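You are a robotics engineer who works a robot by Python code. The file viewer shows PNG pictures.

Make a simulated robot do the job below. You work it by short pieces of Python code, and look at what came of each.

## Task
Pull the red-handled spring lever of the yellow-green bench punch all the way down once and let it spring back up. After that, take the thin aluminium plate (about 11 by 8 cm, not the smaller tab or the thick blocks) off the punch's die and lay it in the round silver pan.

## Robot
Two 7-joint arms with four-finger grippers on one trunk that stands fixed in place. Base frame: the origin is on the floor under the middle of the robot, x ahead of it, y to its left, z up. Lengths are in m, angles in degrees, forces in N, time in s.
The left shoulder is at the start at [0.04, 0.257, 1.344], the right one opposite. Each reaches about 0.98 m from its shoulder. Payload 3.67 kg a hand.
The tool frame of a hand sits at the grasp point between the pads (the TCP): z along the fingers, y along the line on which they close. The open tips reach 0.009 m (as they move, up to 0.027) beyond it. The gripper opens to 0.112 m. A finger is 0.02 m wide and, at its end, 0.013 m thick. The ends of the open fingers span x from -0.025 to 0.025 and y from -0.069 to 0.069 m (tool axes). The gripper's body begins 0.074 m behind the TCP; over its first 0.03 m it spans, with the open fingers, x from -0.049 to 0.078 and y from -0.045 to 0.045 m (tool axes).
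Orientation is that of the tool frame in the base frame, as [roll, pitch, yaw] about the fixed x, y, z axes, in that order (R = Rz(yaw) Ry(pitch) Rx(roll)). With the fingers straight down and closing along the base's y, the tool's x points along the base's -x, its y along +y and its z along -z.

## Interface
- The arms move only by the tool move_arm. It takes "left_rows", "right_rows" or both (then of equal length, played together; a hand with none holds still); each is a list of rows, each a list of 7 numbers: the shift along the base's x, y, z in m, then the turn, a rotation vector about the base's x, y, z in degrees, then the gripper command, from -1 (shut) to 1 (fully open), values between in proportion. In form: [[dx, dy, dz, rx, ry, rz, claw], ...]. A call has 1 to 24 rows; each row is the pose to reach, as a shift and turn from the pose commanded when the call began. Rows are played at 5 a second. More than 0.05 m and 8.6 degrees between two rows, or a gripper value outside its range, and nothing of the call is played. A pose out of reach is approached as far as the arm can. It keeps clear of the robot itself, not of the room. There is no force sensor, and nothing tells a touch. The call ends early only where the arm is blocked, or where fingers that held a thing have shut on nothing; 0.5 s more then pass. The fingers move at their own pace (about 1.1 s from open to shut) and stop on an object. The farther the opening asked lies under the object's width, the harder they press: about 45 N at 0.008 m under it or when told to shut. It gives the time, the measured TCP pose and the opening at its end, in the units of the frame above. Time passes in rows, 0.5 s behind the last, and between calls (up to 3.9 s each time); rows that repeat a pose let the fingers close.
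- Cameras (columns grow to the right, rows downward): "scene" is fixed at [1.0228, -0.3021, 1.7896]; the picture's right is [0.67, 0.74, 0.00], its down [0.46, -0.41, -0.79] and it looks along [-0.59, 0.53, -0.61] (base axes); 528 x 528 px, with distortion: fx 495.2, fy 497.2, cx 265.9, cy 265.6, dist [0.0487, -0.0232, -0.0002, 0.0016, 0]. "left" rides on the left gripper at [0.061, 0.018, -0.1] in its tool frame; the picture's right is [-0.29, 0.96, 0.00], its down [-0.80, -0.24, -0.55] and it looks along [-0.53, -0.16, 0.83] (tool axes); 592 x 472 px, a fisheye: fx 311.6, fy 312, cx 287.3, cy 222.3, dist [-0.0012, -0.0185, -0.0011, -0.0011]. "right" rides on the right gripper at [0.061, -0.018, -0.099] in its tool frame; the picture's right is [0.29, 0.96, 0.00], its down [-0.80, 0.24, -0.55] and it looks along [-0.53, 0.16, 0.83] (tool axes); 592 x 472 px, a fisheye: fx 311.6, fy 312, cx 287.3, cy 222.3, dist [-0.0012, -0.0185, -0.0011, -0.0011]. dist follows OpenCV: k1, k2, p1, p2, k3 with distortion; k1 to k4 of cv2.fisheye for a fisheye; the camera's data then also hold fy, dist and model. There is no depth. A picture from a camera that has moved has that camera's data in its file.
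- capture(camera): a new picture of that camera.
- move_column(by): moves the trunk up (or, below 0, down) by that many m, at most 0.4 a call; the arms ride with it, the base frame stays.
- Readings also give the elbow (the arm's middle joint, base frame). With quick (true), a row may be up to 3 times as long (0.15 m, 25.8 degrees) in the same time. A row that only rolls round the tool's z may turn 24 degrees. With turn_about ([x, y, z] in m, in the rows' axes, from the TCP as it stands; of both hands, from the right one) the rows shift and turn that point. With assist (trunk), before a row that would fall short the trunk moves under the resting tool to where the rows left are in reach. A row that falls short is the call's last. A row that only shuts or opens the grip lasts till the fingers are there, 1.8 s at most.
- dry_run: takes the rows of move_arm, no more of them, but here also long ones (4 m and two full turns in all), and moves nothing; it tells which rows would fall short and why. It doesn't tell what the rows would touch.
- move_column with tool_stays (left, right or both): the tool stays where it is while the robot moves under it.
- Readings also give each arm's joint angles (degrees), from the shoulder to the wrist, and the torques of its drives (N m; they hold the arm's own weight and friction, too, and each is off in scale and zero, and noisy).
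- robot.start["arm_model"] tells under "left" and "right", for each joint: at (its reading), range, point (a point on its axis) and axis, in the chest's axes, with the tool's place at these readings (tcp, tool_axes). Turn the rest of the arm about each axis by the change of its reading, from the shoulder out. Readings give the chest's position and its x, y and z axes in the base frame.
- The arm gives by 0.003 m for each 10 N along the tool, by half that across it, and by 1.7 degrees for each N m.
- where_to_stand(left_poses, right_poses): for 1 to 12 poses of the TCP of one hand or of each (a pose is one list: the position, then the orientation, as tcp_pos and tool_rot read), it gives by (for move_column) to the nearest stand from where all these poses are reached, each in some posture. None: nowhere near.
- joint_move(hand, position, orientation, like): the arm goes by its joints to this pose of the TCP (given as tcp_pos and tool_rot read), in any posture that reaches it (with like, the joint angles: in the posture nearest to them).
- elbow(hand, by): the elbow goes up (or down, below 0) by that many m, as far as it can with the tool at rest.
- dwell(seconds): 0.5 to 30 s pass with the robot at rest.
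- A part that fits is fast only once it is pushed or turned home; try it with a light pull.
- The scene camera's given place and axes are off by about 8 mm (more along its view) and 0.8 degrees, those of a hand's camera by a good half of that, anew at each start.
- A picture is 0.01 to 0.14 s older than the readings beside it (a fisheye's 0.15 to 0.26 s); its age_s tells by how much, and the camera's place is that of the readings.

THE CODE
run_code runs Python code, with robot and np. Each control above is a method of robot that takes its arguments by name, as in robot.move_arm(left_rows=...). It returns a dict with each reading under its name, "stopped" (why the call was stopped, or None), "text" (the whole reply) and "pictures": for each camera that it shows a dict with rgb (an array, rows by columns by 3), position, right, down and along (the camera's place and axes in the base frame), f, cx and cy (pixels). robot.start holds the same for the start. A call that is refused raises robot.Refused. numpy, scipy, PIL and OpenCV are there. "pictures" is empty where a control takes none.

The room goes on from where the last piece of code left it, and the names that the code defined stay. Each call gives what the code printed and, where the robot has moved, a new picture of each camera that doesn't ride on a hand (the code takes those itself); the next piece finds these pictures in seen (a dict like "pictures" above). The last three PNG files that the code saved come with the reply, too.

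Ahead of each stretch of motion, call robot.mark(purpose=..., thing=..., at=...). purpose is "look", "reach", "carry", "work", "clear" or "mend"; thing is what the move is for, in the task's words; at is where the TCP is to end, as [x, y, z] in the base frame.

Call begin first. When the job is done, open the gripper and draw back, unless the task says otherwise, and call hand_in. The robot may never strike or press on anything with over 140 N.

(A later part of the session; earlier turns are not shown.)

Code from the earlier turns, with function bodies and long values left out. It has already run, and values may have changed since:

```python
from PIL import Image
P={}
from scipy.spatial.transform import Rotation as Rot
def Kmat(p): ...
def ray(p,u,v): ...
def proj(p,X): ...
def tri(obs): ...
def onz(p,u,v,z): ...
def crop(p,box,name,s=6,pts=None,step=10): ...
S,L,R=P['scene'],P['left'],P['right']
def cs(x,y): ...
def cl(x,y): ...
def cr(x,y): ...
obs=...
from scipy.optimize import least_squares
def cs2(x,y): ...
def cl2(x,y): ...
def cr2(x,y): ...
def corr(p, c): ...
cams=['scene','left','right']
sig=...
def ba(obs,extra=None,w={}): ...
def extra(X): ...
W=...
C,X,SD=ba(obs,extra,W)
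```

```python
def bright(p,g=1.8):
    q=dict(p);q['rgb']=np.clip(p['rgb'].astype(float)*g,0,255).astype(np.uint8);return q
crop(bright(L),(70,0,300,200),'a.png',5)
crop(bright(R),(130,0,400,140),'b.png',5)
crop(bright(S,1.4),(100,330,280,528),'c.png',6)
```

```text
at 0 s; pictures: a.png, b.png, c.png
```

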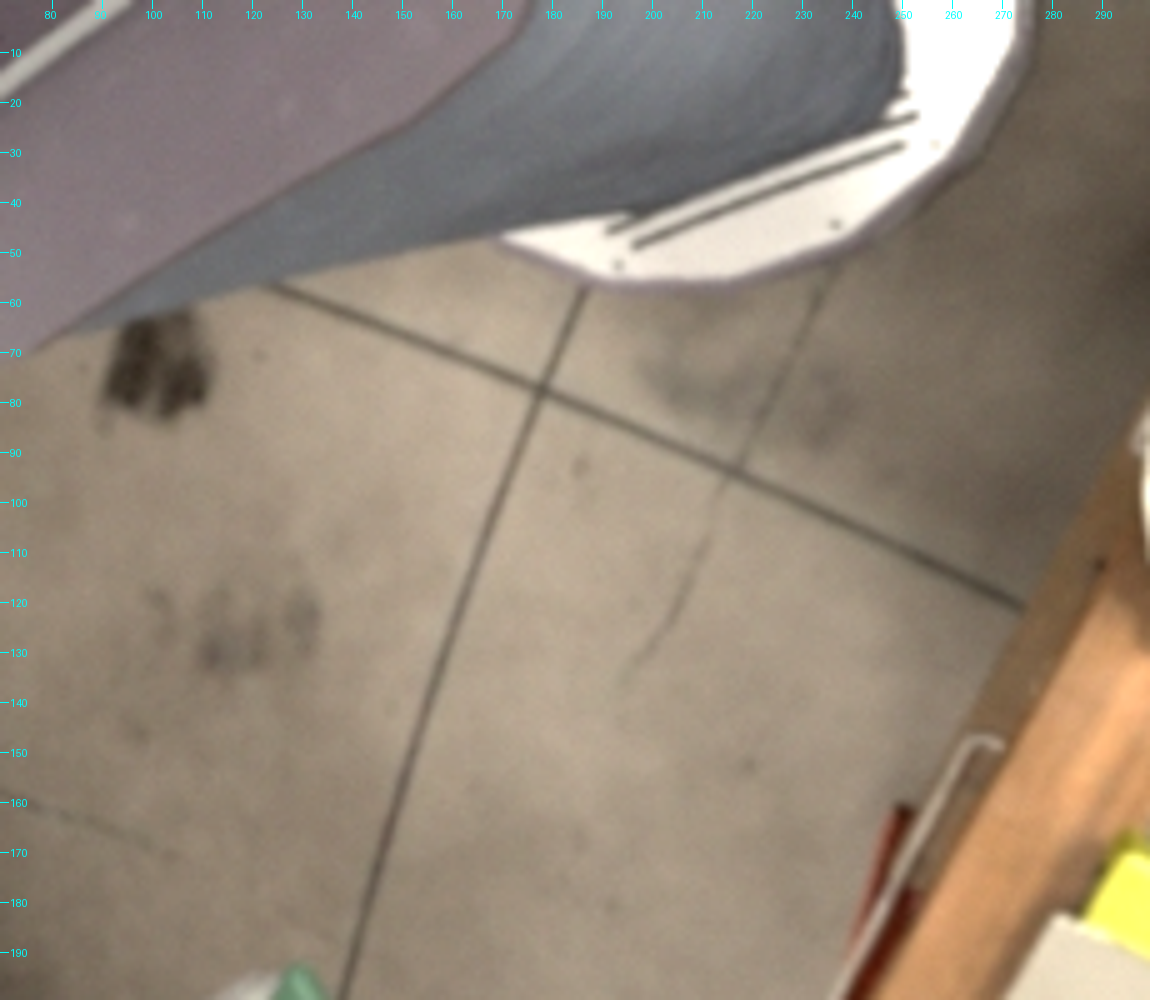

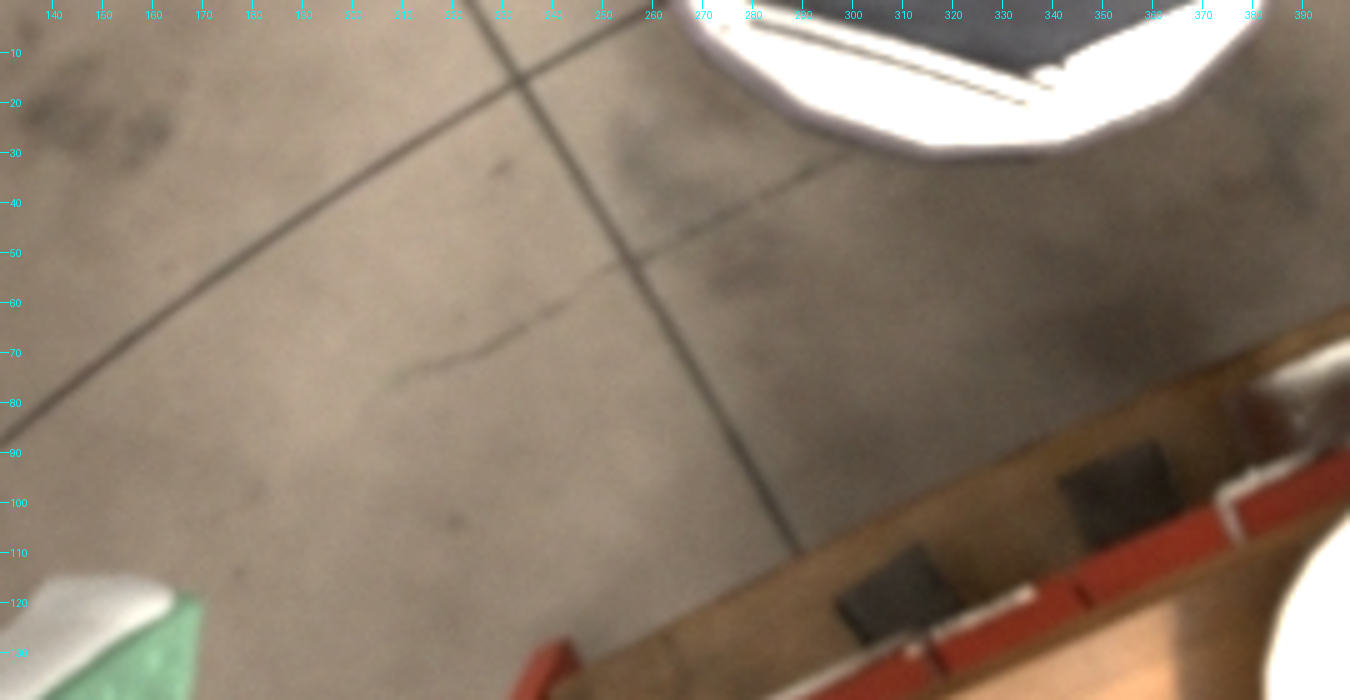

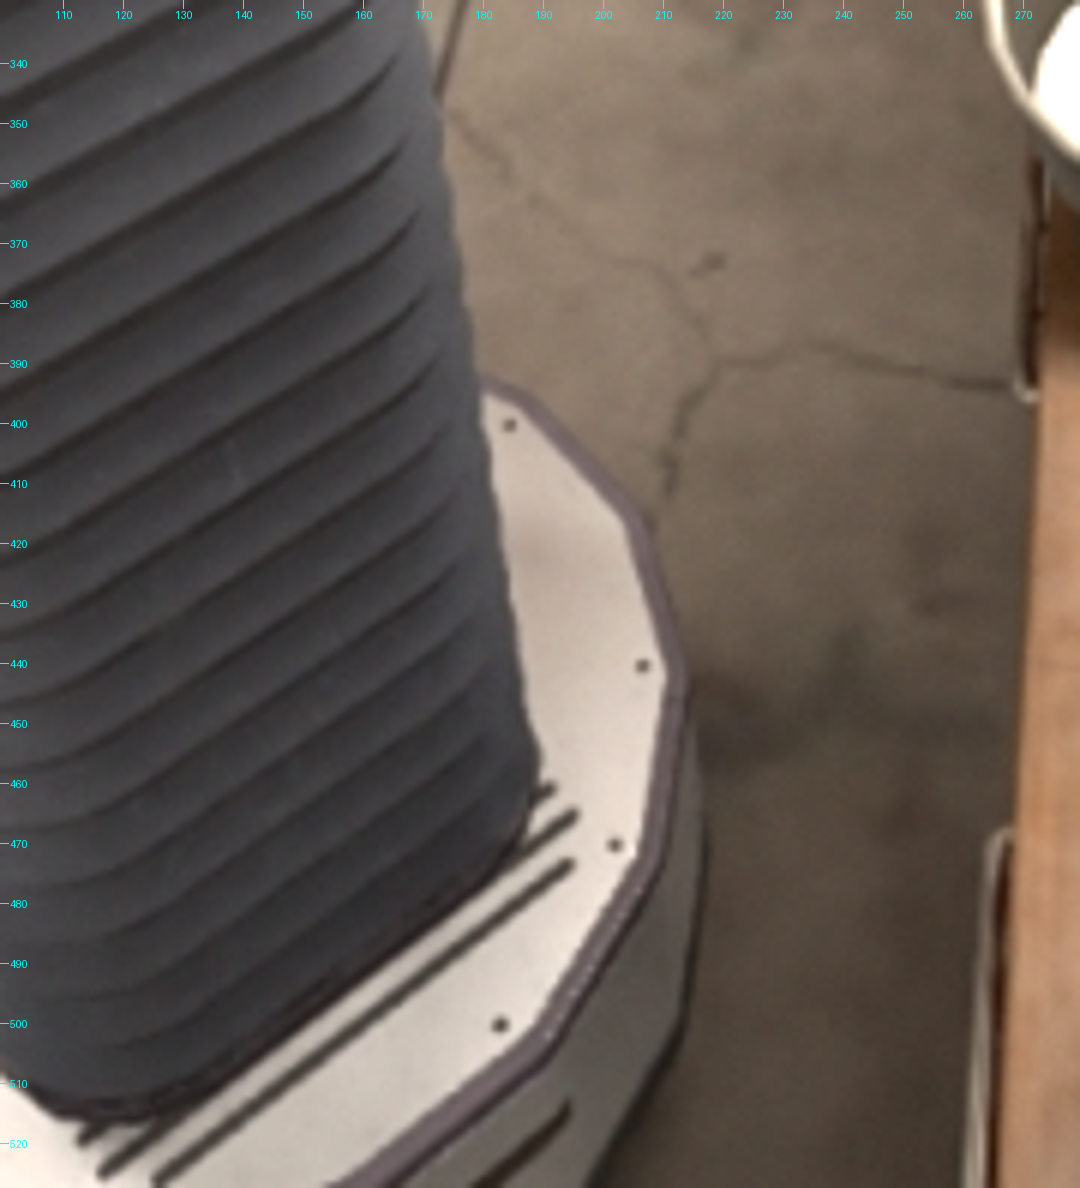

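```python
def mk(p,x0,y0,s): return lambda x,y:(p,x0+x/s-.5,y0+y/s-.5)
cl3,cr3,cs3=mk(L,70,0,5),mk(R,130,0,5),mk(S,100,330,6)
obs.update({
'f1':[cl3(542,391),cr3(521,80)],
'f2':[cl3(581,466),cr3(501,169)],
'f3':[cl3(748,766),cr3(456,522)],
'f4':[cl3(612,905),cr3(240,573)],
'slot1':[cl3(905,144),cr3(1030,103),cs3(573,862)],
'slot2':[cl3(919,115),cr3(1056,88),cs3(577,813)],
'slot1b':[cl3(632,247),cs3(153,1184)],
'slot2b':[cl3(607,233),cs3(99,1177)],
'screw':[cl3(835,223),cs3(500,1025)],
})
def extra(X):
    z=[X[k][2] for k in ['pl_front_far','pl_front_near','pl_back_far','pl_back_near']]
    return np.r_[(np.array(z)-np.mean(z))/.001,(X['ring1'][2]-X['ring2'][2])/.0005,[X[k][2]/.002 for k in ['f1','f2','f3','f4']],
      (X['slot1'][2]-X['slot1b'][2])/.002,(X['slot1'][1]+X['slot1b'][1])/.005,(X['slot1'][0]-X['slot1b'][0])/.002]
C,X,SD=ba(obs,extra,W)
U=np.array([1,1,0])/2**.5;V=np.array([1,-1,0])/2**.5
for c in C: print(c,np.round(C[c][:3],4),np.round(np.degrees(C[c][3:]),2))
for k in X: print(k,np.round(X[k],4),np.round(SD[k],4),'uv',np.round([X[k]@U,X[k]@V],4))
```

```text
cost 32.211090323599905 89
scene [ 0.0043  0.0014 -0.0116] [ 0.94  0.14 -0.07]
left [-0.0025 -0.0018  0.0091] [-0.32  0.01  0.17]
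right [ 0.0018  0.0004 -0.0083] [ 0.2  -0.05 -0.05]
pl_front_far [0.6367 0.1404 0.9229] [0.0033 0.002  0.0041] uv [0.5495 0.3509]
pl_front_near [0.6937 0.0827 0.9229] [0.0034 0.002  0.0041] uv [0.5491 0.432 ]
pl_back_far [0.7569 0.2593 0.9228] [0.0036 0.0024 0.0042] uv [0.7185 0.3519]
pl_back_near [0.8125 0.2032 0.9225] [0.0037 0.0023 0.0042] uv [0.7182 0.4309]
seam_far [0.7179 0.2197 0.9231] [0.0038 0.0029 0.0052] uv [0.663  0.3523]
handle_end [0.6487 0.0534 1.3592] [0.0026 0.0017 0.0024] uv [0.4965 0.421 ]
handle_base [0.695  0.1018 1.2786] [0.0033 0.0023 0.0033] uv [0.5634 0.4194]
punch_tip [0.7199 0.1904 0.9886] [0.0033 0.0021 0.0039] uv [0.6437 0.3744]
base_far_front [0.6175 0.1833 0.9184] [0.0035 0.0025 0.005 ] uv [0.5663 0.307 ]
base_far_back [0.8042 0.3697 0.9176] [0.0052 0.0033 0.0068] uv [0.83   0.3072]
head_top_far_back [0.7811 0.2851 1.1481] [0.0042 0.0038 0.005 ] uv [0.7539 0.3508]
head_top_near_back [0.8129 0.2506 1.1487] [0.0042 0.0037 0.0049] uv [0.752  0.3976]
head_top_near_front [0.7232 0.1612 1.1444] [0.0039 0.0032 0.0048] uv [0.6254 0.3974]
bolt1 [0.6258 0.2137 0.8882] [0.0039 0.0023 0.0064] uv [0.5936 0.2914]
bolt2 [0.7678 0.3553 0.8839] [0.005  0.0032 0.0071] uv [0.7941 0.2917]
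brush_hole [0.5436 0.5199 0.8962] [0.0035 0.0035 0.0049] uv [0.752  0.0167]
brush_c1 [0.3691 0.6348 0.8937] [0.0035 0.0044 0.0055] uv [ 0.7099 -0.1879]
brush_c2 [0.4021 0.6746 0.895 ] [0.0036 0.0047 0.0055] uv [ 0.7613 -0.1927]
ring1 [0.5967 0.7905 0.8789] [0.0039 0.0054 0.0056] uv [ 0.9809 -0.1371]
ring2 [0.5496 0.952  0.8789] [0.0041 0.0065 0.0056] uv [ 1.0618 -0.2845]
bluebolt [0.3427 0.7543 0.9865] [0.0035 0.0054 0.0053] uv [ 0.7757 -0.2911]
bluebolt2 [0.2381 0.6461 0.9892] [0.004  0.0056 0.0057] uv [ 0.6252 -0.2885]
redrod [0.4684 1.0806 0.8955] [0.0042 0.0083 0.0065] uv [ 1.0953 -0.4329]
grey [0.5739 1.1296 0.893 ] [0.0044 0.0085 0.0064] uv [ 1.2046 -0.3929]
redbar [0.0457 0.5303 0.9366] [0.0052 0.0055 0.0068] uv [ 0.4073 -0.3426]
knob [0.6569 0.5224 0.9744] [0.0039 0.0042 0.0053] uv [0.8339 0.0951]
f1 [ 2.978e-01 -3.455e-01  2.000e-04] [0.0057 0.0036 0.002 ] uv [-0.0337  0.4549]
f2 [ 0.3953 -0.3382  0.    ] [0.0057 0.0036 0.002 ] uv [0.0403 0.5187]
f3 [ 7.860e-01 -2.915e-01  1.000e-04] [0.006  0.0039 0.002 ] uv [0.3496 0.7619]
f4 [ 0.8978 -0.5232  0.    ] [0.0063 0.0045 0.002 ] uv [0.2649 1.0048]
slot1 [0.2061 0.128  0.2597] [0.005  0.0024 0.0091] uv [0.2362 0.0553]
slot2 [0.1846 0.1463 0.2596] [0.0051 0.0027 0.0097] uv [0.234  0.0271]
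slot1b [ 0.2057 -0.1261  0.2599] [0.0051 0.0025 0.009 ] uv [0.0563 0.2346]
slot2b [ 0.1835 -0.1438  0.258 ] [0.0053 0.0028 0.0094] uv [0.028  0.2315]
screw [0.2533 0.0488 0.256 ] [0.0051 0.0026 0.0096] uv [0.2136 0.1446]
at 0 s; pictures: none, as the robot has not moved
```

```python
Z=np.array([0,0,1.])
def uvz(u,v,z): return u*U+v*V+z*Z
def touv(X): X=np.array(X); return np.round([X@U,X@V,X[2]],4)
def cc(p): return corr(p,C[p['cam']])
Sc,Lc,Rc=cc(S),cc(L),cc(R)
def onv(p,u,v,vv):
    o,d=ray(p,u,v);return o+d*(vv-o@V)/(d@V)
for nm,xy in [('hubface',(711,713)),('hubmid',(709,682)),('rod1',(678,652)),('rod0',(355,335)),('end',(110,97)),('hb',(335,315))]:
    for vv in [0.42,0.435]:
        print(nm,vv,touv(onv(Sc,*cs(*xy)[1:],vv)))
print('tab',[touv(onz(Sc,*cs2(*xy)[1:],0.881)) for xy in [(804,1017),(937,1024),(968,1104),(826,1096)]])
print('table edge',[touv(onz(Sc,*cs(*xy)[1:],0.879)) for xy in [(115,660),(97,1000),(82,1280)]])
print('base near', [touv(onv(Sc,*cs(*xy)[1:],0.4445)) for xy in [(278,1065),(278,1112),(1012,1100),(995,1158)]])
# pan circles
def fitcirc(pts,x0):
    def f(x):
        r=[]
        for p,u,v in pts:
            q=onz(cc(p),u,v,x[2]); r.append(np.hypot(*(q[:2]-x[:2]))-x[3])
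        return r
    s=least_squares(f,x0);return s.x,np.round(s.fun,4)
rim=[cs2(*a) for a in [(101,875),(290,757),(484,900),(300,1029),(150,985),(430,806)]]+[cl2(*a) for a in [(82,390),(280,196),(478,390),(280,583),(140,530),(420,530)]]+[cr2(*a) for a in [(97,520),(255,335),(413,485),(245,670)]]
bot=[cs2(*a) for a in [(131,935),(444,950),(400,877),(175,868)]]+[cl2(*a) for a in [(108,375),(265,222),(420,375),(262,528)]]+[cr2(*a) for a in [(354,460),(220,616),(235,349)]]
print(fitcirc(rim,[.46,.36,.95,.12]));print(fitcirc(bot,[.46,.36,.885,.1]))
```

```text
hubface 0.42 [0.6982 0.42   1.1034]
hubface 0.435 [0.693  0.435  1.1231]
hubmid 0.42 [0.6952 0.42   1.1194]
hubmid 0.435 [0.6901 0.435  1.1386]
rod1 0.42 [0.6831 0.42   1.1338]
rod1 0.435 [0.6783 0.435  1.1526]
rod0 0.42 [0.5694 0.42   1.2711]
rod0 0.435 [0.5678 0.435  1.286 ]
end 0.42 [0.4961 0.42   1.3586]
end 0.435 [0.4966 0.435  1.3711]
hb 0.42 [0.563  0.42   1.2789]
hb 0.435 [0.5616 0.435  1.2936]
tab [array([0.8959, 0.1034, 0.881 ]), array([0.9738, 0.1041, 0.881 ]), array([0.9742, 0.1642, 0.881 ]), array([0.8946, 0.1635, 0.881 ])]
table edge [array([0.4949, 0.2364, 0.879 ]), array([0.4942, 0.3993, 0.879 ]), array([0.4937, 0.5066, 0.879 ])]
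base near [array([0.5633, 0.4445, 0.9181]), array([0.5648, 0.4445, 0.8858]), array([0.8286, 0.4445, 0.9237]), array([0.831 , 0.4445, 0.8838])]
(array([0.46664491, 0.3587704 , 0.94817311, 0.11549099]), array([-0.0006,  0.0012,  0.0002, -0.0008,  0.0039,  0.0011, -0.0003,
        0.0004, -0.0003, -0.001 ,  0.0003,  0.0014, -0.0016, -0.0011,
       -0.002 , -0.0008]))
(array([0.46754476, 0.35869926, 0.89542225, 0.09658893]), array([ 0.0002,  0.0007,  0.0021, -0.0007,  0.0012,  0.002 , -0.0014,
       -0.0011, -0.0017,  0.0001, -0.0016]))
at 0 s; pictures: none, as the robot has not moved
```

```python
from scipy.spatial.transform import Slerp
def rpy(a): return Rot.from_euler('xyz',a,degrees=True)
def torpy(Rr): return [float(a) for a in Rr.as_euler('xyz',degrees=True)]
cmd={h:[np.array(robot.start[h+'_tcp_pos'],float),rpy(robot.start[h+'_tool_rot']),1.0] for h in ['left','right']}
def claw(w): return float(np.clip(w/0.056-1,-1,1))
def Rtilt(phi,yaw=0):  # fingers down, tilted toward +u by phi; camera on robot's side
    R0=Rot.from_matrix(np.stack([-U,-V,-Z],1))
    return Rot.from_rotvec(Z*np.radians(yaw))*Rot.from_rotvec(V*np.radians(phi))*R0
print(Rtilt(30).as_matrix())
def torows(h,poses):
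    p0,R0,_=cmd[h]
    return [[*map(float,p-p0),*map(float,(Rr*R0.inv()).as_rotvec(degrees=True)),float(g)] for p,Rr,g in poses]
def show(r,h):
    p=np.array(r[h+'_tcp_pos']);e=(rpy(r[h+'_tool_rot'])*cmd[h][1].inv()).as_rotvec(degrees=True)
    print(h,'t',r['t'],'stopped',r['stopped'],'uvz',touv(p),'err',touv(p-cmd[h][0]),'roterr',touv(e).round(2),'w',r[h+'_gripper_width'],'\n  q',r[h+'_joint angles'],'tau',r[h+'_joint torques'],'elbow',r[h+'_elbow'])
def play(**kw):
    a={h+'_rows':torows(h,ps) for h,ps in kw.items()}
    r=robot.move_arm(**a)
    for h,ps in kw.items():
        cmd[h]=list(ps[-1]);show(r,h)
    if r['stopped']: print(r['text'])
    return r
def ease(n): 
    t=np.arange(1,n+1)/n; return t*t*(3-2*t)
def bez(start,ctrl,Rend,gend,n,rs=1.0):
    p0,R0,g0=start;pts=[p0]+list(ctrl);sl=Slerp([0,1],Rot.concatenate([R0,Rend]));out=[]
    for s in ease(n):
        q=list(pts)
        while len(q)>1:q=[a*(1-s)+b*s for a,b in zip(q,q[1:])]
        k=min(1,s/rs)
        out.append((q[0],sl(k),g0+(gend-g0)*k))
    return out
piv=np.array([0.695,0.420,1.120]);a0=50.2;rg=0.27;phi0=8
def lev(a,g=-1,r=None):
    r=r or rg
    return (uvz(piv[0]-r*np.cos(np.radians(a)),piv[1],piv[2]+r*np.sin(np.radians(a))),Rtilt(phi0+a0-a),g)
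for phi0 in [0,8]:
    g=lev(a0,1);pre=(g[0]-g[1].apply([0,0,.09]),g[1],1)
    r=robot.dry_run(right_rows=torows('right',[pre,g]+[lev(a) for a in range(40,-31,-10)]))
    print(phi0,r['text'])
```

```text
[[-6.12372436e-01 -7.07106781e-01  3.53553391e-01]
 [-6.12372436e-01  7.07106781e-01  3.53553391e-01]
 [-5.00000000e-01  2.77555756e-17 -8.66025404e-01]]
0 right hand would fall short: row 1, 2 (row 1: joint 6, 7 at its end (1 is at the shoulder); short by 0.046 m and 7.0 degrees; another posture of the arm reaches the last pose; with assist the robot looks for a place from which the rows are in reach)
8 right hand would fall short: row 1, 2 (row 1: joint 7 at its end (1 is at the shoulder); short by 0.018 m and 3.0 degrees; another posture of the arm reaches the last pose; with assist the robot looks for a place from which the rows are in reach)
at 0 s; pictures: scene
```

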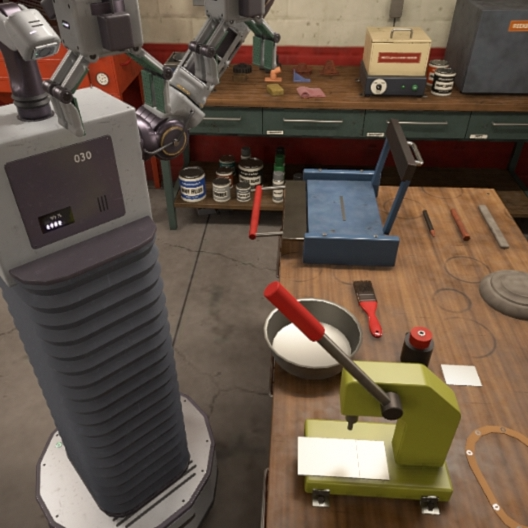

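```python
FL=Rot.from_rotvec([0,0,np.pi])
def dry(h,poses):
    r=robot.dry_run(**{h+'_rows':torows(h,poses)});return r['text']
def flip(p): return (p[0],p[1]*FL,p[2])
for phi0 in [0,8,15]:
    g=lev(a0,1);pre=(g[0]-g[1].apply([0,0,.09]),g[1],1)
    ps=[pre,g]+[lev(a) for a in range(40,-31,-10)]
    print(phi0,'A',dry('right',[flip(p) for p in ps]))
    print(phi0,'B',dry('left',ps))
for sg in [1,-1]:
    ps=[]
    for a in [a0]+list(range(40,-31,-10)):
        d=-U*np.cos(np.radians(a))+Z*np.sin(np.radians(a))
        x=sg*d;z=V;ps.append((lev(a)[0],Rot.from_matrix(np.stack([x,np.cross(z,x),z],1)),-1))
    print('C',sg,dry('left',[(ps[0][0]-.1*V,ps[0][1],1)]+ps))
for phi in [0,15,30]:
    ps=[(uvz(.45,.39,1.1),Rtilt(phi),1),(uvz(.55,.39,.93),Rtilt(phi),1),(uvz(.5,.39,.96),Rtilt(phi),1),(uvz(.53,.076,1.02),Rtilt(phi),1),(uvz(.53,.076,.9),Rtilt(phi),1)]
    print('plate L',phi,dry('left',ps))
    print('plate R',phi,dry('right',[flip(p) for p in ps]))
```

```text
0 A right hand would fall short: row 1 (row 1: the arm is stretched; short by 0.017 m and 8.0 degrees; another posture of the arm reaches the last pose; with assist the robot looks for a place from which the rows are in reach)
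0 B left hand would fall short: row 1, 2, 3, 4, 5, 6, 7, 8, 9, 10 (row 1: joint 2 at its end (1 is at the shoulder); short by 0.171 m and 20.0 degrees; another posture of the arm reaches the last pose; with assist the robot looks for a place from which the rows are in reach)
8 A every row is in reach
8 B left hand would fall short: row 1, 2, 3, 4, 5, 6, 7, 8, 9, 10 (row 1: joint 2 at its end (1 is at the shoulder); short by 0.167 m and 20.0 degrees; another posture of the arm reaches the last pose; with assist the robot looks for a place from which the rows are in reach)
15 A every row is in reach
15 B left hand would fall short: row 1, 2, 3, 4, 5, 6, 7, 8, 9, 10 (row 1: joint 2 at its end (1 is at the shoulder); short by 0.166 m and 21.0 degrees; another posture of the arm reaches the last pose; with assist the robot looks for a place from which the rows are in reach)
C 1 left hand would fall short: row 7, 8, 9, 10 (row 7: joint 1, 2 at its end (1 is at the shoulder); short by 0.048 m and 11.0 degrees; another posture of the arm reaches the last pose; with assist the robot looks for a place from which the rows are in reach)
C -1 left hand would fall short: row 1, 2, 3, 4, 5, 6, 7, 8, 9, 10 (row 1: joint 1, 5 at its end (1 is at the shoulder); short by 0.021 m and 7.0 degrees; another posture of the arm reaches the last pose; with assist the robot looks for a place from which the rows are in reach)
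plate L 0 left hand would fall short: row 1, 2, 3, 4 (row 1: joint 1, 2 at its end (1 is at the shoulder); short by 0.116 m and 10.0 degrees; another posture of the arm reaches the last pose; with assist the robot looks for a place from which the rows are in reach)
plate R 0 right hand would fall short: row 4, 5 (row 4: the arm would meet the robot's body; short by 0.025 m and 0.0 degrees; no clear posture reaches the last pose from here; it does with the tool turned by [15.0, 0.0, 0.0] degrees about the base axes; with assist the robot looks for a place from which the rows are in reach)
plate L 15 left hand would fall short: row 1, 2, 3, 4 (row 1: joint 1, 2 at its end (1 is at the shoulder); short by 0.133 m and 11.0 degrees; another posture of the arm reaches the last pose; with assist the robot looks for a place from which the rows are in reach)
plate R 15 every row is in reach
plate L 30 left hand would fall short: row 1, 2, 3, 4 (row 1: joint 1, 2 at its end (1 is at the shoulder); short by 0.15 m and 14.0 degrees; another posture of the arm reaches the last pose; with assist the robot looks for a place from which the rows are in reach)
plate R 30 every row is in reach
at 0 s; pictures: scene
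```

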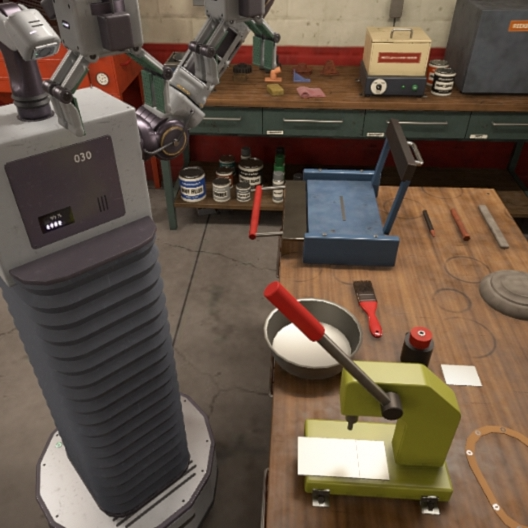

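```python
def ease(n,k=3):
    w=np.array([min(1,(i+.5)/k,(n-i-.5)/k) for i in range(n)]);return np.cumsum(w)/w.sum()
def RT(phi,yaw=0): return Rtilt(phi,yaw)*FL
phi0=10
def lev(a,g=-1,r=None):
    r=r or rg
    return (uvz(piv[0]-r*np.cos(np.radians(a)),piv[1],piv[2]+r*np.sin(np.radians(a))),RT(phi0+a0-a),g)
g=lev(a0,1);pre=g[0]-g[1].apply([0,0,.085])
def snap(c,name=None,s=2):
    p=robot.capture(camera=c)['pictures'][c];p['cam']=c
    if name: Image.fromarray(p['rgb']).resize((p['rgb'].shape[1]*s,p['rgb'].shape[0]*s),Image.LANCZOS).save(name)
    return p
robot.mark(purpose='reach',thing='red-handled spring lever',at=[float(a) for a in g[0]])
r=play(right=bez(cmd['right'],[pre-g[1].apply([0,0,.06]),pre],g[1],claw(.075),20))
R1=snap('right','a.png')
```

```text
right t 4.5 stopped None uvz [0.5066 0.4204 1.412 ] err [-0.0008  0.0004  0.0009] roterr [-0.3  -0.2  -0.15] w 0.0744 
  q [131.6, -2.6, -123.0, 48.7, -37.7, 86.4, -3.3] tau [26.82, 7.37, 6.35, -9.79, -0.2, -0.28, -0.11] elbow [0.3134, -0.2124, 1.5633]
at 4 s; pictures: scene, a.png
```

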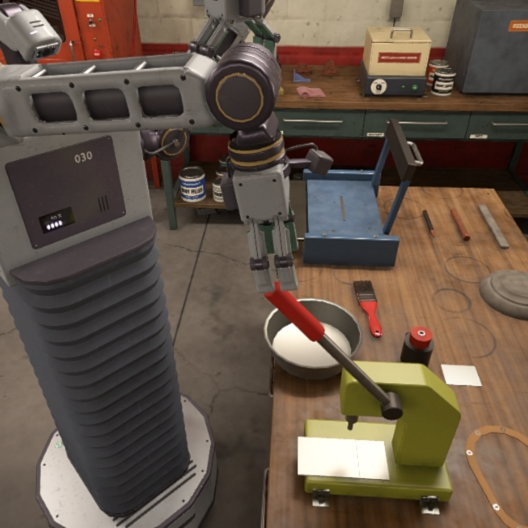

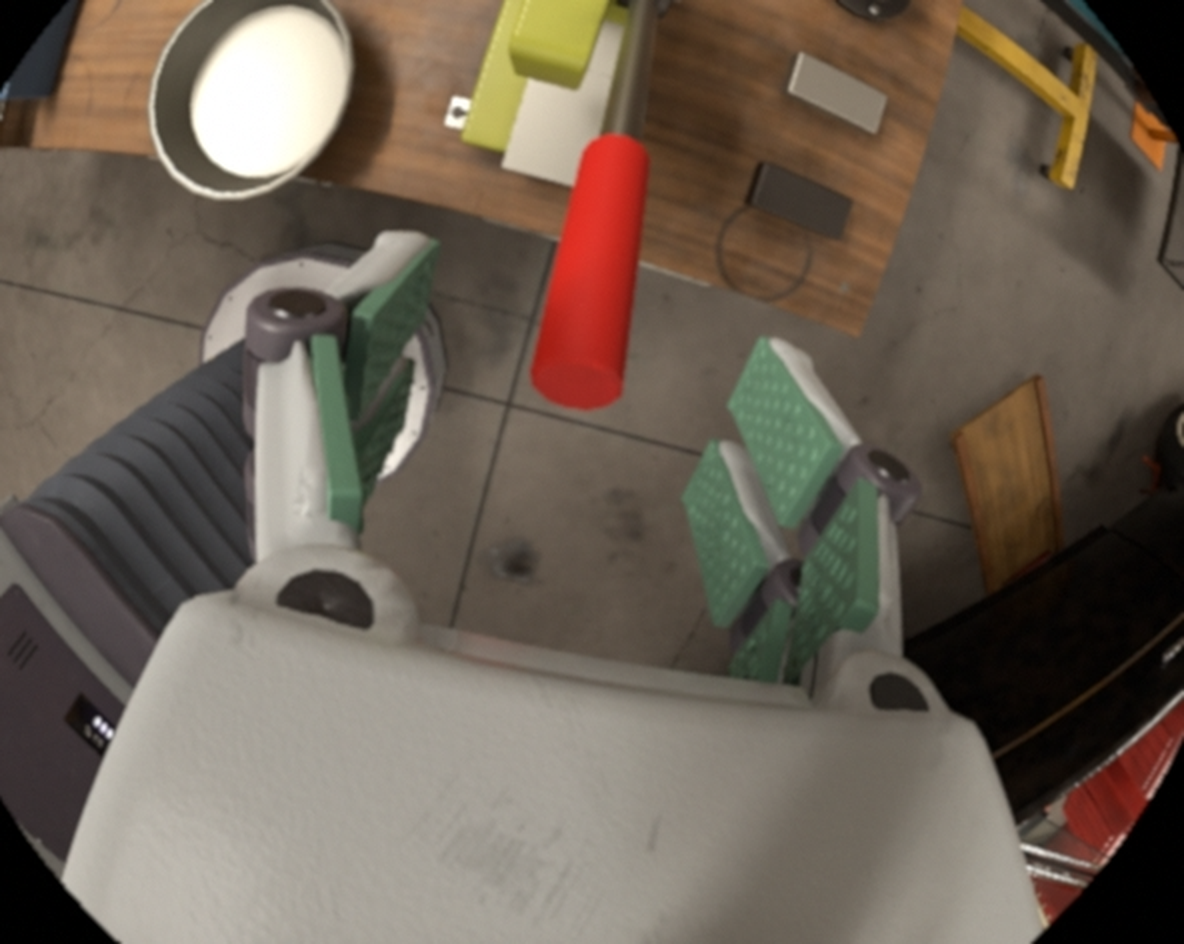

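```python
pts=proj(cc(R1),[X[k] for k in ['handle_end','handle_base','pl_front_far','bolt1','f1','f2','f3','base_far_front']])
crop(R1,(205,0,450,220),'a.png',5,pts)
crop(R,(170,170,300,280),'b.png',8)
S1=snap('scene');
tp=np.array(r['right_tcp_pos']);tr=rpy(r['right_tool_rot'])
crop(S1,(215,200,335,350),'c.png',7,proj(cc(S1),[tp+tr.apply([x,y,z]) for x in [-.025,.025] for y in [-.0372,.0372] for z in [0,.02]]))
```

```text
at 4 s; pictures: a.png, b.png, c.png
```

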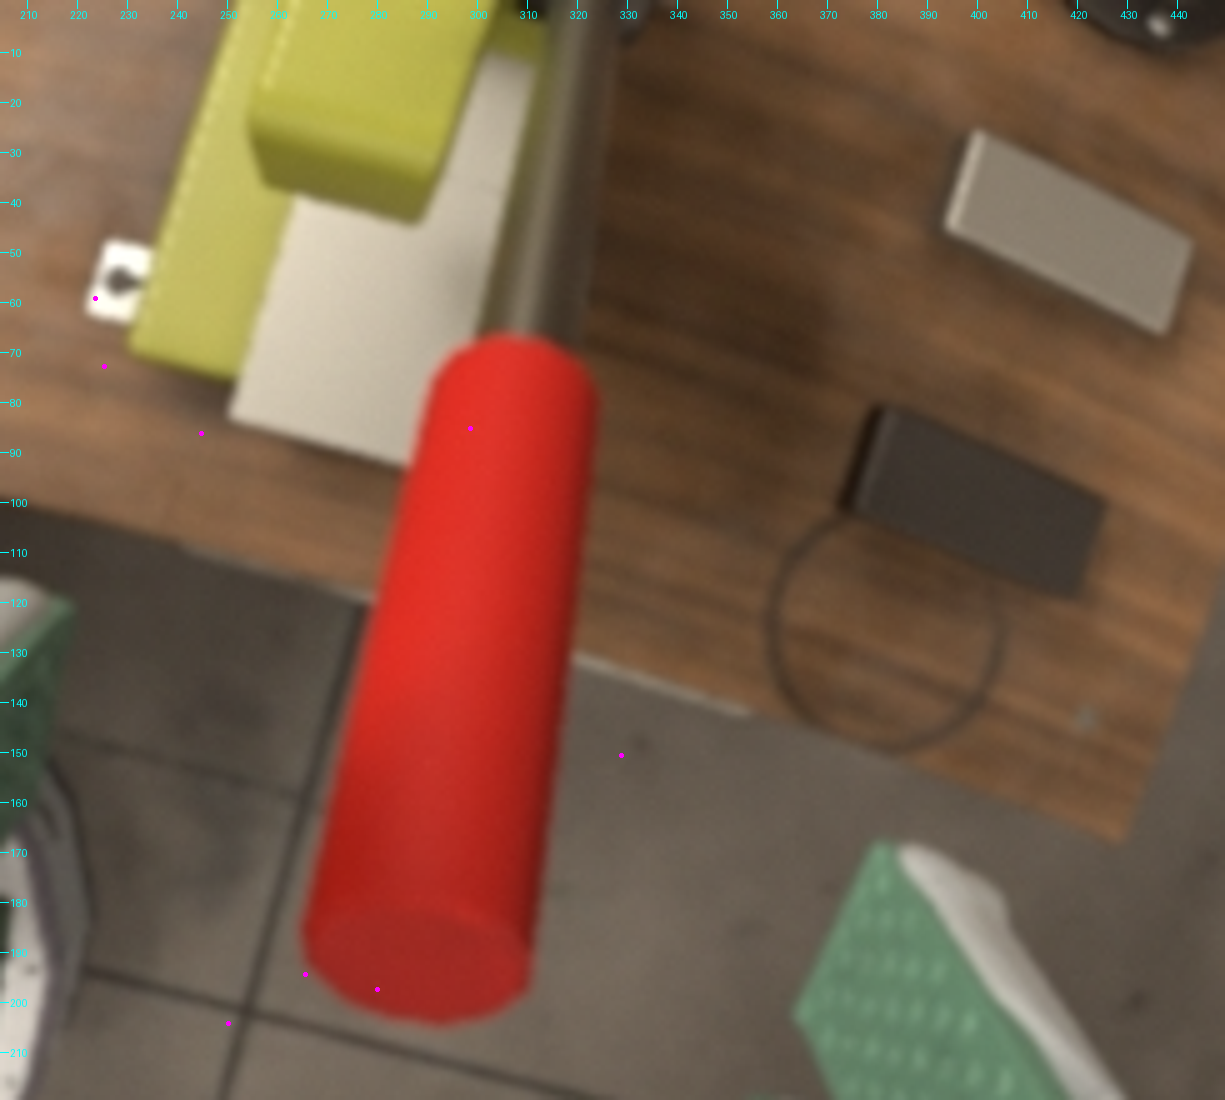

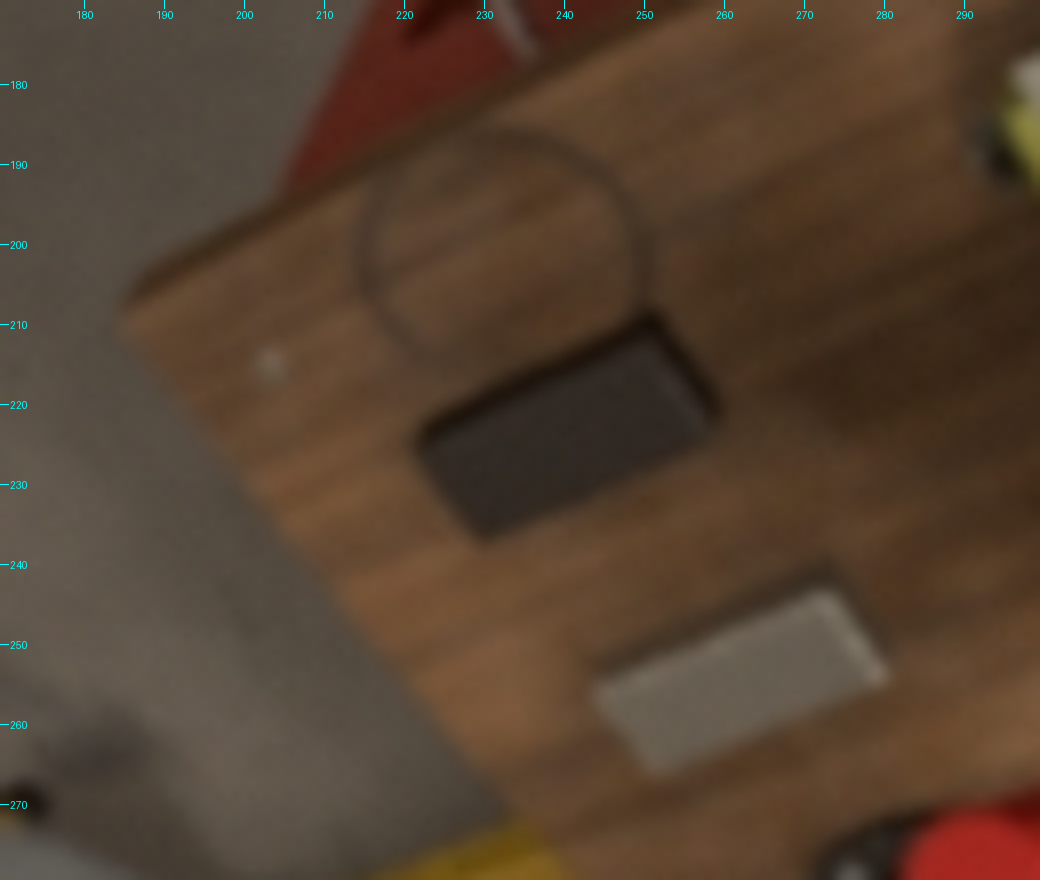

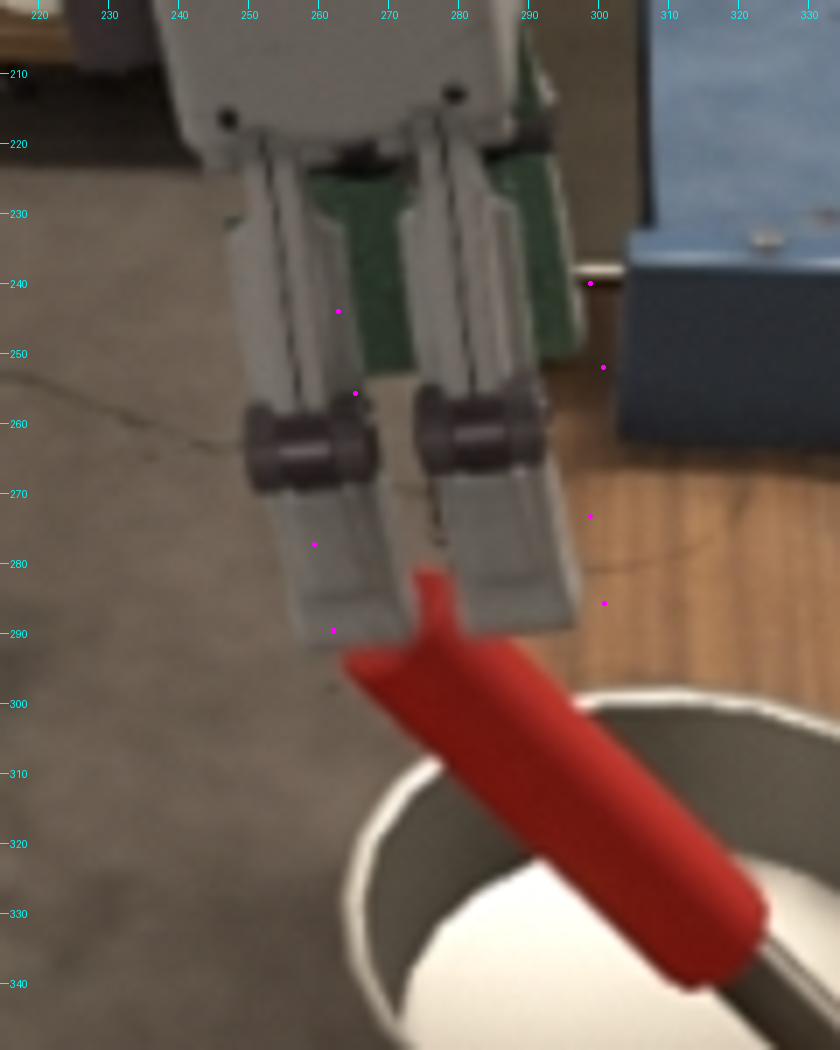

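```python
c1=mk(R1,205,0,5);cr4=mk(R,170,170,8);cs4=mk(S,215,200,7)
obs['handle_end'].append(c1(417,964));obs['pl_front_far'].append(c1(227,417));obs['bolt1'].append(c1(119,281))
obs['base_far_front'].append(c1(133,348));obs['f1'].append(c1(248,1013));obs['f3'].append(c1(638,744))
obs['tscrew']=[cl(124,778),cr4(271,365),c1(1086,718)]
obs['tcorner']=[cl(22,790),cr4(116,320),c1(1123,843)]
obs['blk1']=[cl(434,877),cr4(590,688),c1(1166,337)]
obs['blk2']=[cr4(655,778),c1(1194,243)]
obs['blk3']=[cl(605,778),cr4(890,678),c1(975,128)]
obs['tipA']=[cs4(298,652)];obs['tipB']=[cs4(579,627)];obs['tipC']=[cs4(586,356)]
known={'tipA':tp+tr.apply([-.025,.0372,0]),'tipB':tp+tr.apply([.025,.0372,0]),'tipC':tp+tr.apply([.025,-.0372,0])}
print(touv(known['tipA']))
trm=tr.as_matrix()
def ba(obs,extra=None,w={},init={}):
    ks=list(obs)
    pics={id(p):p for k in ks for p,u,v in obs[k]}
    hp=[i for i in pics if pics[i]['cam']!='scene'];n0=18+6*len(hp)
    x0=np.r_[np.zeros(n0),np.concatenate([tri(obs[k])[0] if len(obs[k])>1 else init[k] for k in ks])]
    sp=np.r_[[.001]*3,[np.radians(.12)]*3]
    def un(x):
        C={c:x[6*i:6*i+6] for i,c in enumerate(cams)}
        D={j:x[18+6*i:24+6*i] for i,j in enumerate(hp)}
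        return C,D,{k:x[n0+3*i:n0+3+3*i] for i,k in enumerate(ks)}
    def f(x):
        C,D,XX=un(x)
        r=[C[c]/sig[c] for c in cams]+[d/sp for d in D.values()]
        for j,p in pics.items():
            q=corr(p,C[p['cam']]+D.get(j,0))
            o=[(XX[k],u,v,w.get(k,.5)) for k in ks for pp,u,v in obs[k] if pp is p]
            r.append(((proj(q,[a[0] for a in o])-np.array([a[1:3] for a in o]))/np.array([a[3] for a in o])[:,None]).ravel())
        if extra: r.append(extra(XX))
        return np.concatenate(r)
    s=least_squares(f,x0,x_scale=0.005)
    sd=np.sqrt(np.diag(np.linalg.inv(s.jac.T@s.jac)))
    print('cost',s.cost,len(s.fun)-len(x0))
    return (*un(s.x),un(sd)[2])
extra0=extra
def extra1(X):
    a,b,c=[(X[k]-known[k])@trm for k in ['tipA','tipB','tipC']]
    return np.r_[extra0(X),(a-[0,.003,.021])/[.0007,.003,.003],(b-a)/.0007,(c-[0,0,a[2]])/[.0007,.001,.001]]
C,D,X,SD=ba(obs,extra1,W,known)
def cc(p): return corr(p,C[p['cam']]+D.get(id(p),0))
for c in C: print(c,np.round(C[c][:3],4),np.round(np.degrees(C[c][3:]),2))
for d in D.values(): print(np.round(d[:3],4),np.round(np.degrees(d[3:]),2))
for k in X: print(k,touv(X[k]),np.round(SD[k],4))
```

```text
[0.4819 0.4575 1.4079]
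cost 45.08054917996465 120
scene [ 0.0074 -0.0002 -0.0138] [ 0.68  0.2  -0.19]
left [-0.0009 -0.0007  0.0108] [-0.53  0.07  0.1 ]
right [ 0.0017  0.0004 -0.0073] [-0.09 -0.24 -0.17]
[-0.0002 -0.0001  0.0007] [-0.1   0.01  0.02]
[ 0.0006  0.0006 -0.0004] [-0.05  0.03  0.02]
[-0.0003 -0.0006 -0.0001] [ 0.03 -0.07 -0.06]
pl_front_far [0.5543 0.3555 0.9232] [0.0014 0.0012 0.0031]
pl_front_near [0.554  0.4365 0.9232] [0.0015 0.0012 0.0031]
pl_back_far [0.7236 0.3563 0.9233] [0.0017 0.0017 0.0032]
pl_back_near [0.7233 0.4352 0.9231] [0.0018 0.0016 0.0032]
seam_far [0.6681 0.3567 0.9234] [0.0022 0.0024 0.0044]
handle_end [0.5    0.4234 1.3595] [0.0009 0.0008 0.0019]
handle_base [0.5675 0.4224 1.279 ] [0.002  0.0018 0.0028]
punch_tip [0.6485 0.3786 0.989 ] [0.0015 0.0014 0.003 ]
base_far_front [0.5715 0.3121 0.9179] [0.0017 0.0017 0.0042]
base_far_back [0.8357 0.3117 0.9175] [0.0041 0.0027 0.0063]
head_top_far_back [0.7584 0.3541 1.1487] [0.003  0.0034 0.0045]
head_top_near_back [0.7565 0.401  1.1496] [0.003  0.0033 0.0045]
head_top_near_front [0.6298 0.4008 1.1448] [0.0028 0.0028 0.0044]
bolt1 [0.5986 0.296  0.8877] [0.0016 0.0015 0.0039]
bolt2 [0.7997 0.2963 0.8837] [0.0038 0.0026 0.0065]
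brush_hole [0.757  0.0208 0.8949] [0.002  0.0027 0.004 ]
brush_c1 [ 0.7147 -0.184   0.8913] [0.0024 0.0035 0.0045]
brush_c2 [ 0.7662 -0.1889  0.8927] [0.0024 0.0038 0.0046]
ring1 [ 0.9862 -0.1334  0.8773] [0.0026 0.0042 0.0045]
ring2 [ 1.0668 -0.2808  0.8772] [0.0029 0.0051 0.0045]
bluebolt [ 0.7804 -0.288   0.9837] [0.0026 0.0044 0.0045]
bluebolt2 [ 0.6299 -0.286   0.9855] [0.0032 0.0049 0.0049]
redrod [ 1.1006 -0.4297  0.8928] [0.0032 0.0069 0.0055]
grey [ 1.2099 -0.3896  0.8909] [0.0033 0.007  0.0054]
redbar [ 0.4117 -0.3399  0.932 ] [0.0046 0.005  0.006 ]
knob [0.8388 0.0989 0.9738] [0.0026 0.0036 0.0046]
f1 [-2.630e-02  4.647e-01  1.000e-04] [0.0031 0.0028 0.002 ]
f2 [ 0.0479  0.528  -0.    ] [0.0033 0.003  0.002 ]
f3 [3.573e-01 7.704e-01 2.000e-04] [0.003  0.0028 0.002 ]
f4 [ 0.2727  1.0157 -0.    ] [0.0038 0.0036 0.002 ]
slot1 [0.2429 0.0631 0.2582] [0.0029 0.002  0.0073]
slot2 [0.2405 0.0349 0.2578] [0.0031 0.0022 0.008 ]
slot1b [0.0631 0.2423 0.2584] [0.003  0.0021 0.0073]
slot2b [0.0349 0.2394 0.2569] [0.0034 0.0024 0.0079]
screw [0.2203 0.1524 0.2548] [0.0032 0.0022 0.0079]
tscrew [0.5478 0.7517 0.8798] [0.0031 0.0023 0.0051]
tcorner [0.5    0.7952 0.8781] [0.0031 0.0027 0.0051]
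blk1 [0.7225 0.7132 0.9075] [0.004  0.0019 0.0055]
blk2 [0.7645 0.7065 0.9221] [0.0055 0.0019 0.0075]
blk3 [0.7712 0.6027 0.9084] [0.0035 0.0017 0.0052]
tipA [0.4842 0.466  1.3884] [0.0012 0.0012 0.002 ]
tipB [0.5338 0.4662 1.3968] [0.0013 0.0013 0.0021]
tipC [0.535  0.3831 1.397 ] [0.0008 0.0009 0.002 ]
at 4 s; pictures: none, as the robot has not moved
```

```python
Sc=cc(S)
pv=touv(onv(Sc,*cs(709,682)[1:],0.4235));he=touv(X['handle_end'])
piv=np.array([pv[0],0.4235,pv[2]]);a0=np.degrees(np.arctan2(he[2]-pv[2],pv[0]-he[0]));print(piv,a0,np.hypot(he[2]-pv[2],pv[0]-he[0]))
g=lev(a0,claw(.07))
robot.mark(purpose='reach',thing='red-handled spring lever',at=[float(a) for a in g[0]])
ps=bez(cmd['right'],[g[0]],g[1],claw(.06),7)
r=play(right=ps+[lev(a0,-1)])
R2=snap('right','a.png')
S2=snap('scene');crop(S2,(200,220,480,528),'b.png',4)
```

```text
[0.6998 0.4235 1.1201] 50.15208170220621 0.31182110255721934
right t 7.2 stopped None uvz [0.5267 0.4253 1.327 ] err [-0.0001  0.0018 -0.0004] roterr [-0.2  -0.3  -0.03] w 0.0279 
  q [126.0, -2.4, -124.3, 53.2, -41.0, 78.4, -1.6] tau [29.43, 5.06, 8.31, -9.55, 0.2, -0.83, -0.04] elbow [0.3354, -0.2172, 1.5346]
at 7 s; pictures: scene, a.png, b.png
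```

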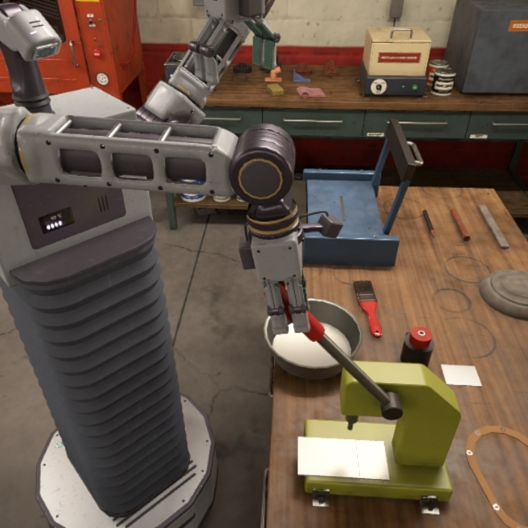

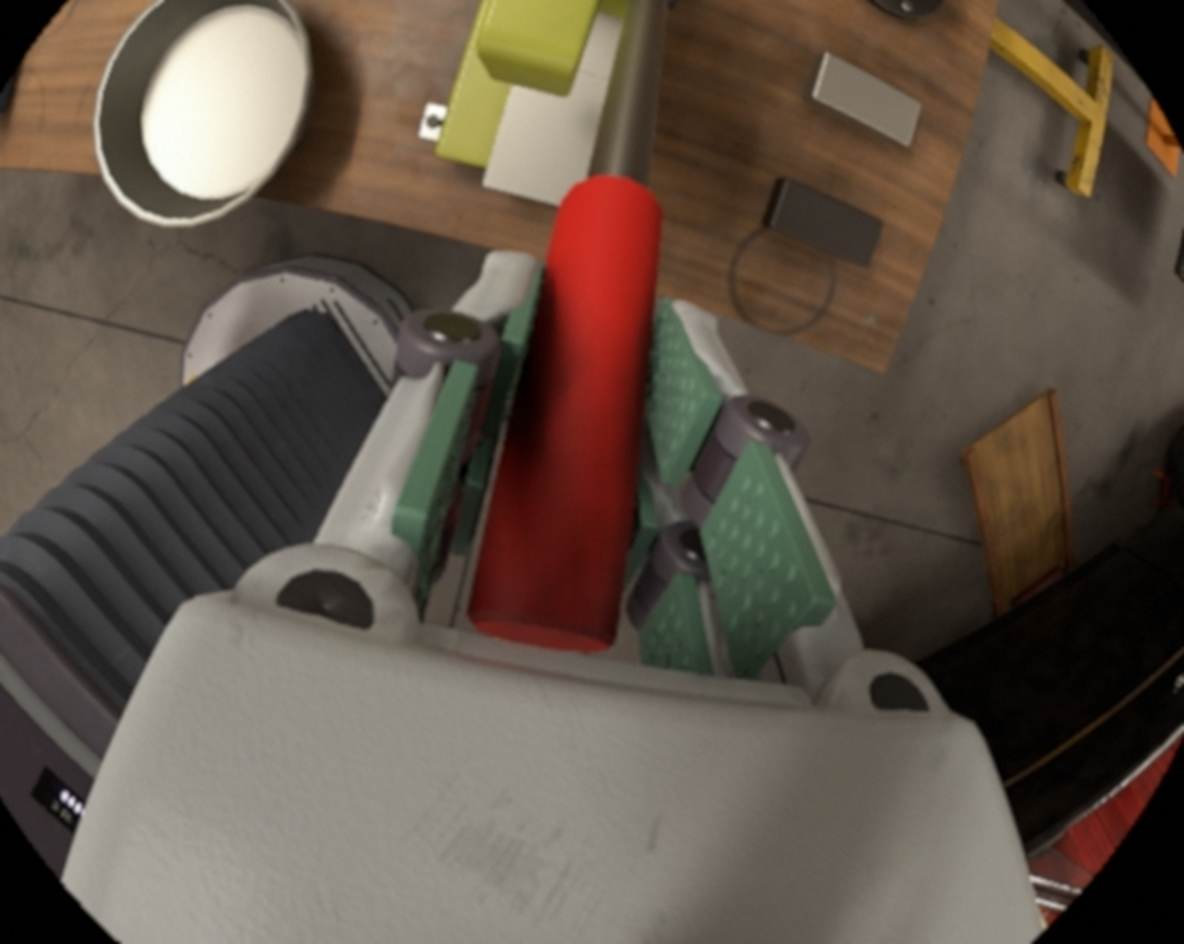

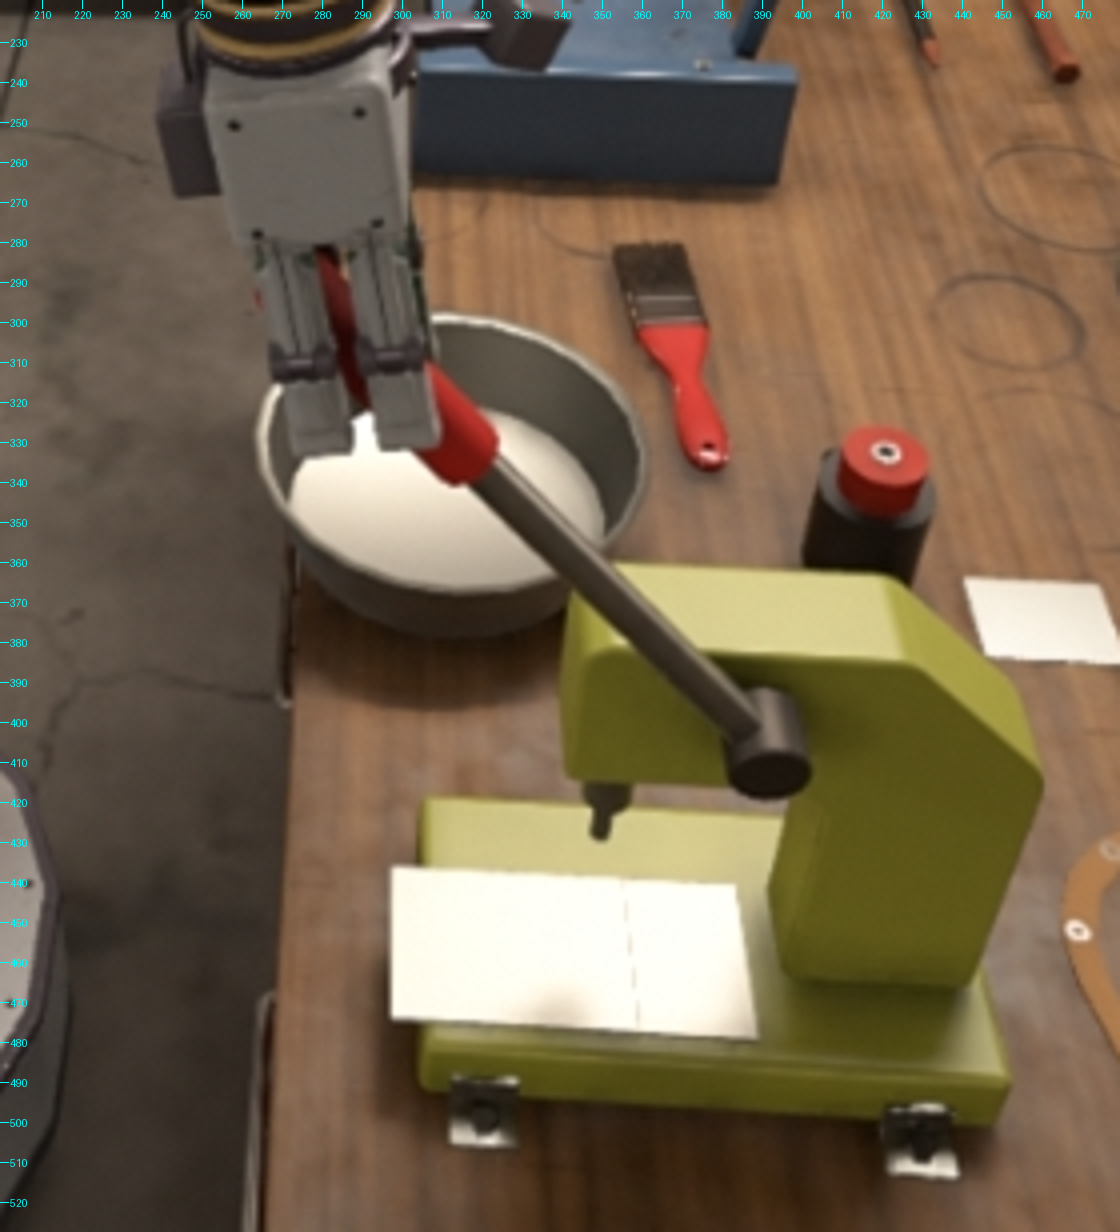

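```python
piv[1]=0.425
robot.mark(purpose='work',thing='red-handled spring lever',at=[float(a) for a in lev(-10)[0]])
acur=a0
def arc(a1,n,k=2):
    global acur
    ps=[lev(acur+(a1-acur)*s) for s in ease(n,k)];acur=a1;return ps
r=play(right=arc(14,10))
R3=snap('right','a.png')
S3=snap('scene');crop(S3,(150,250,480,528),'b.png',4)
```

```text
right t 9.8 stopped None uvz [0.4395 0.4248 1.1915] err [ 0.0016 -0.0002  0.0061] roterr [-0.21  0.45  0.08] w 0.0279 
  q [135.0, 23.1, -140.3, 111.5, -103.4, 12.7, 56.7] tau [18.79, 1.16, 5.62, -5.56, -0.12, 0.81, -0.03] elbow [0.2945, -0.3755, 1.5619]
at 10 s; pictures: scene, a.png, b.png
```

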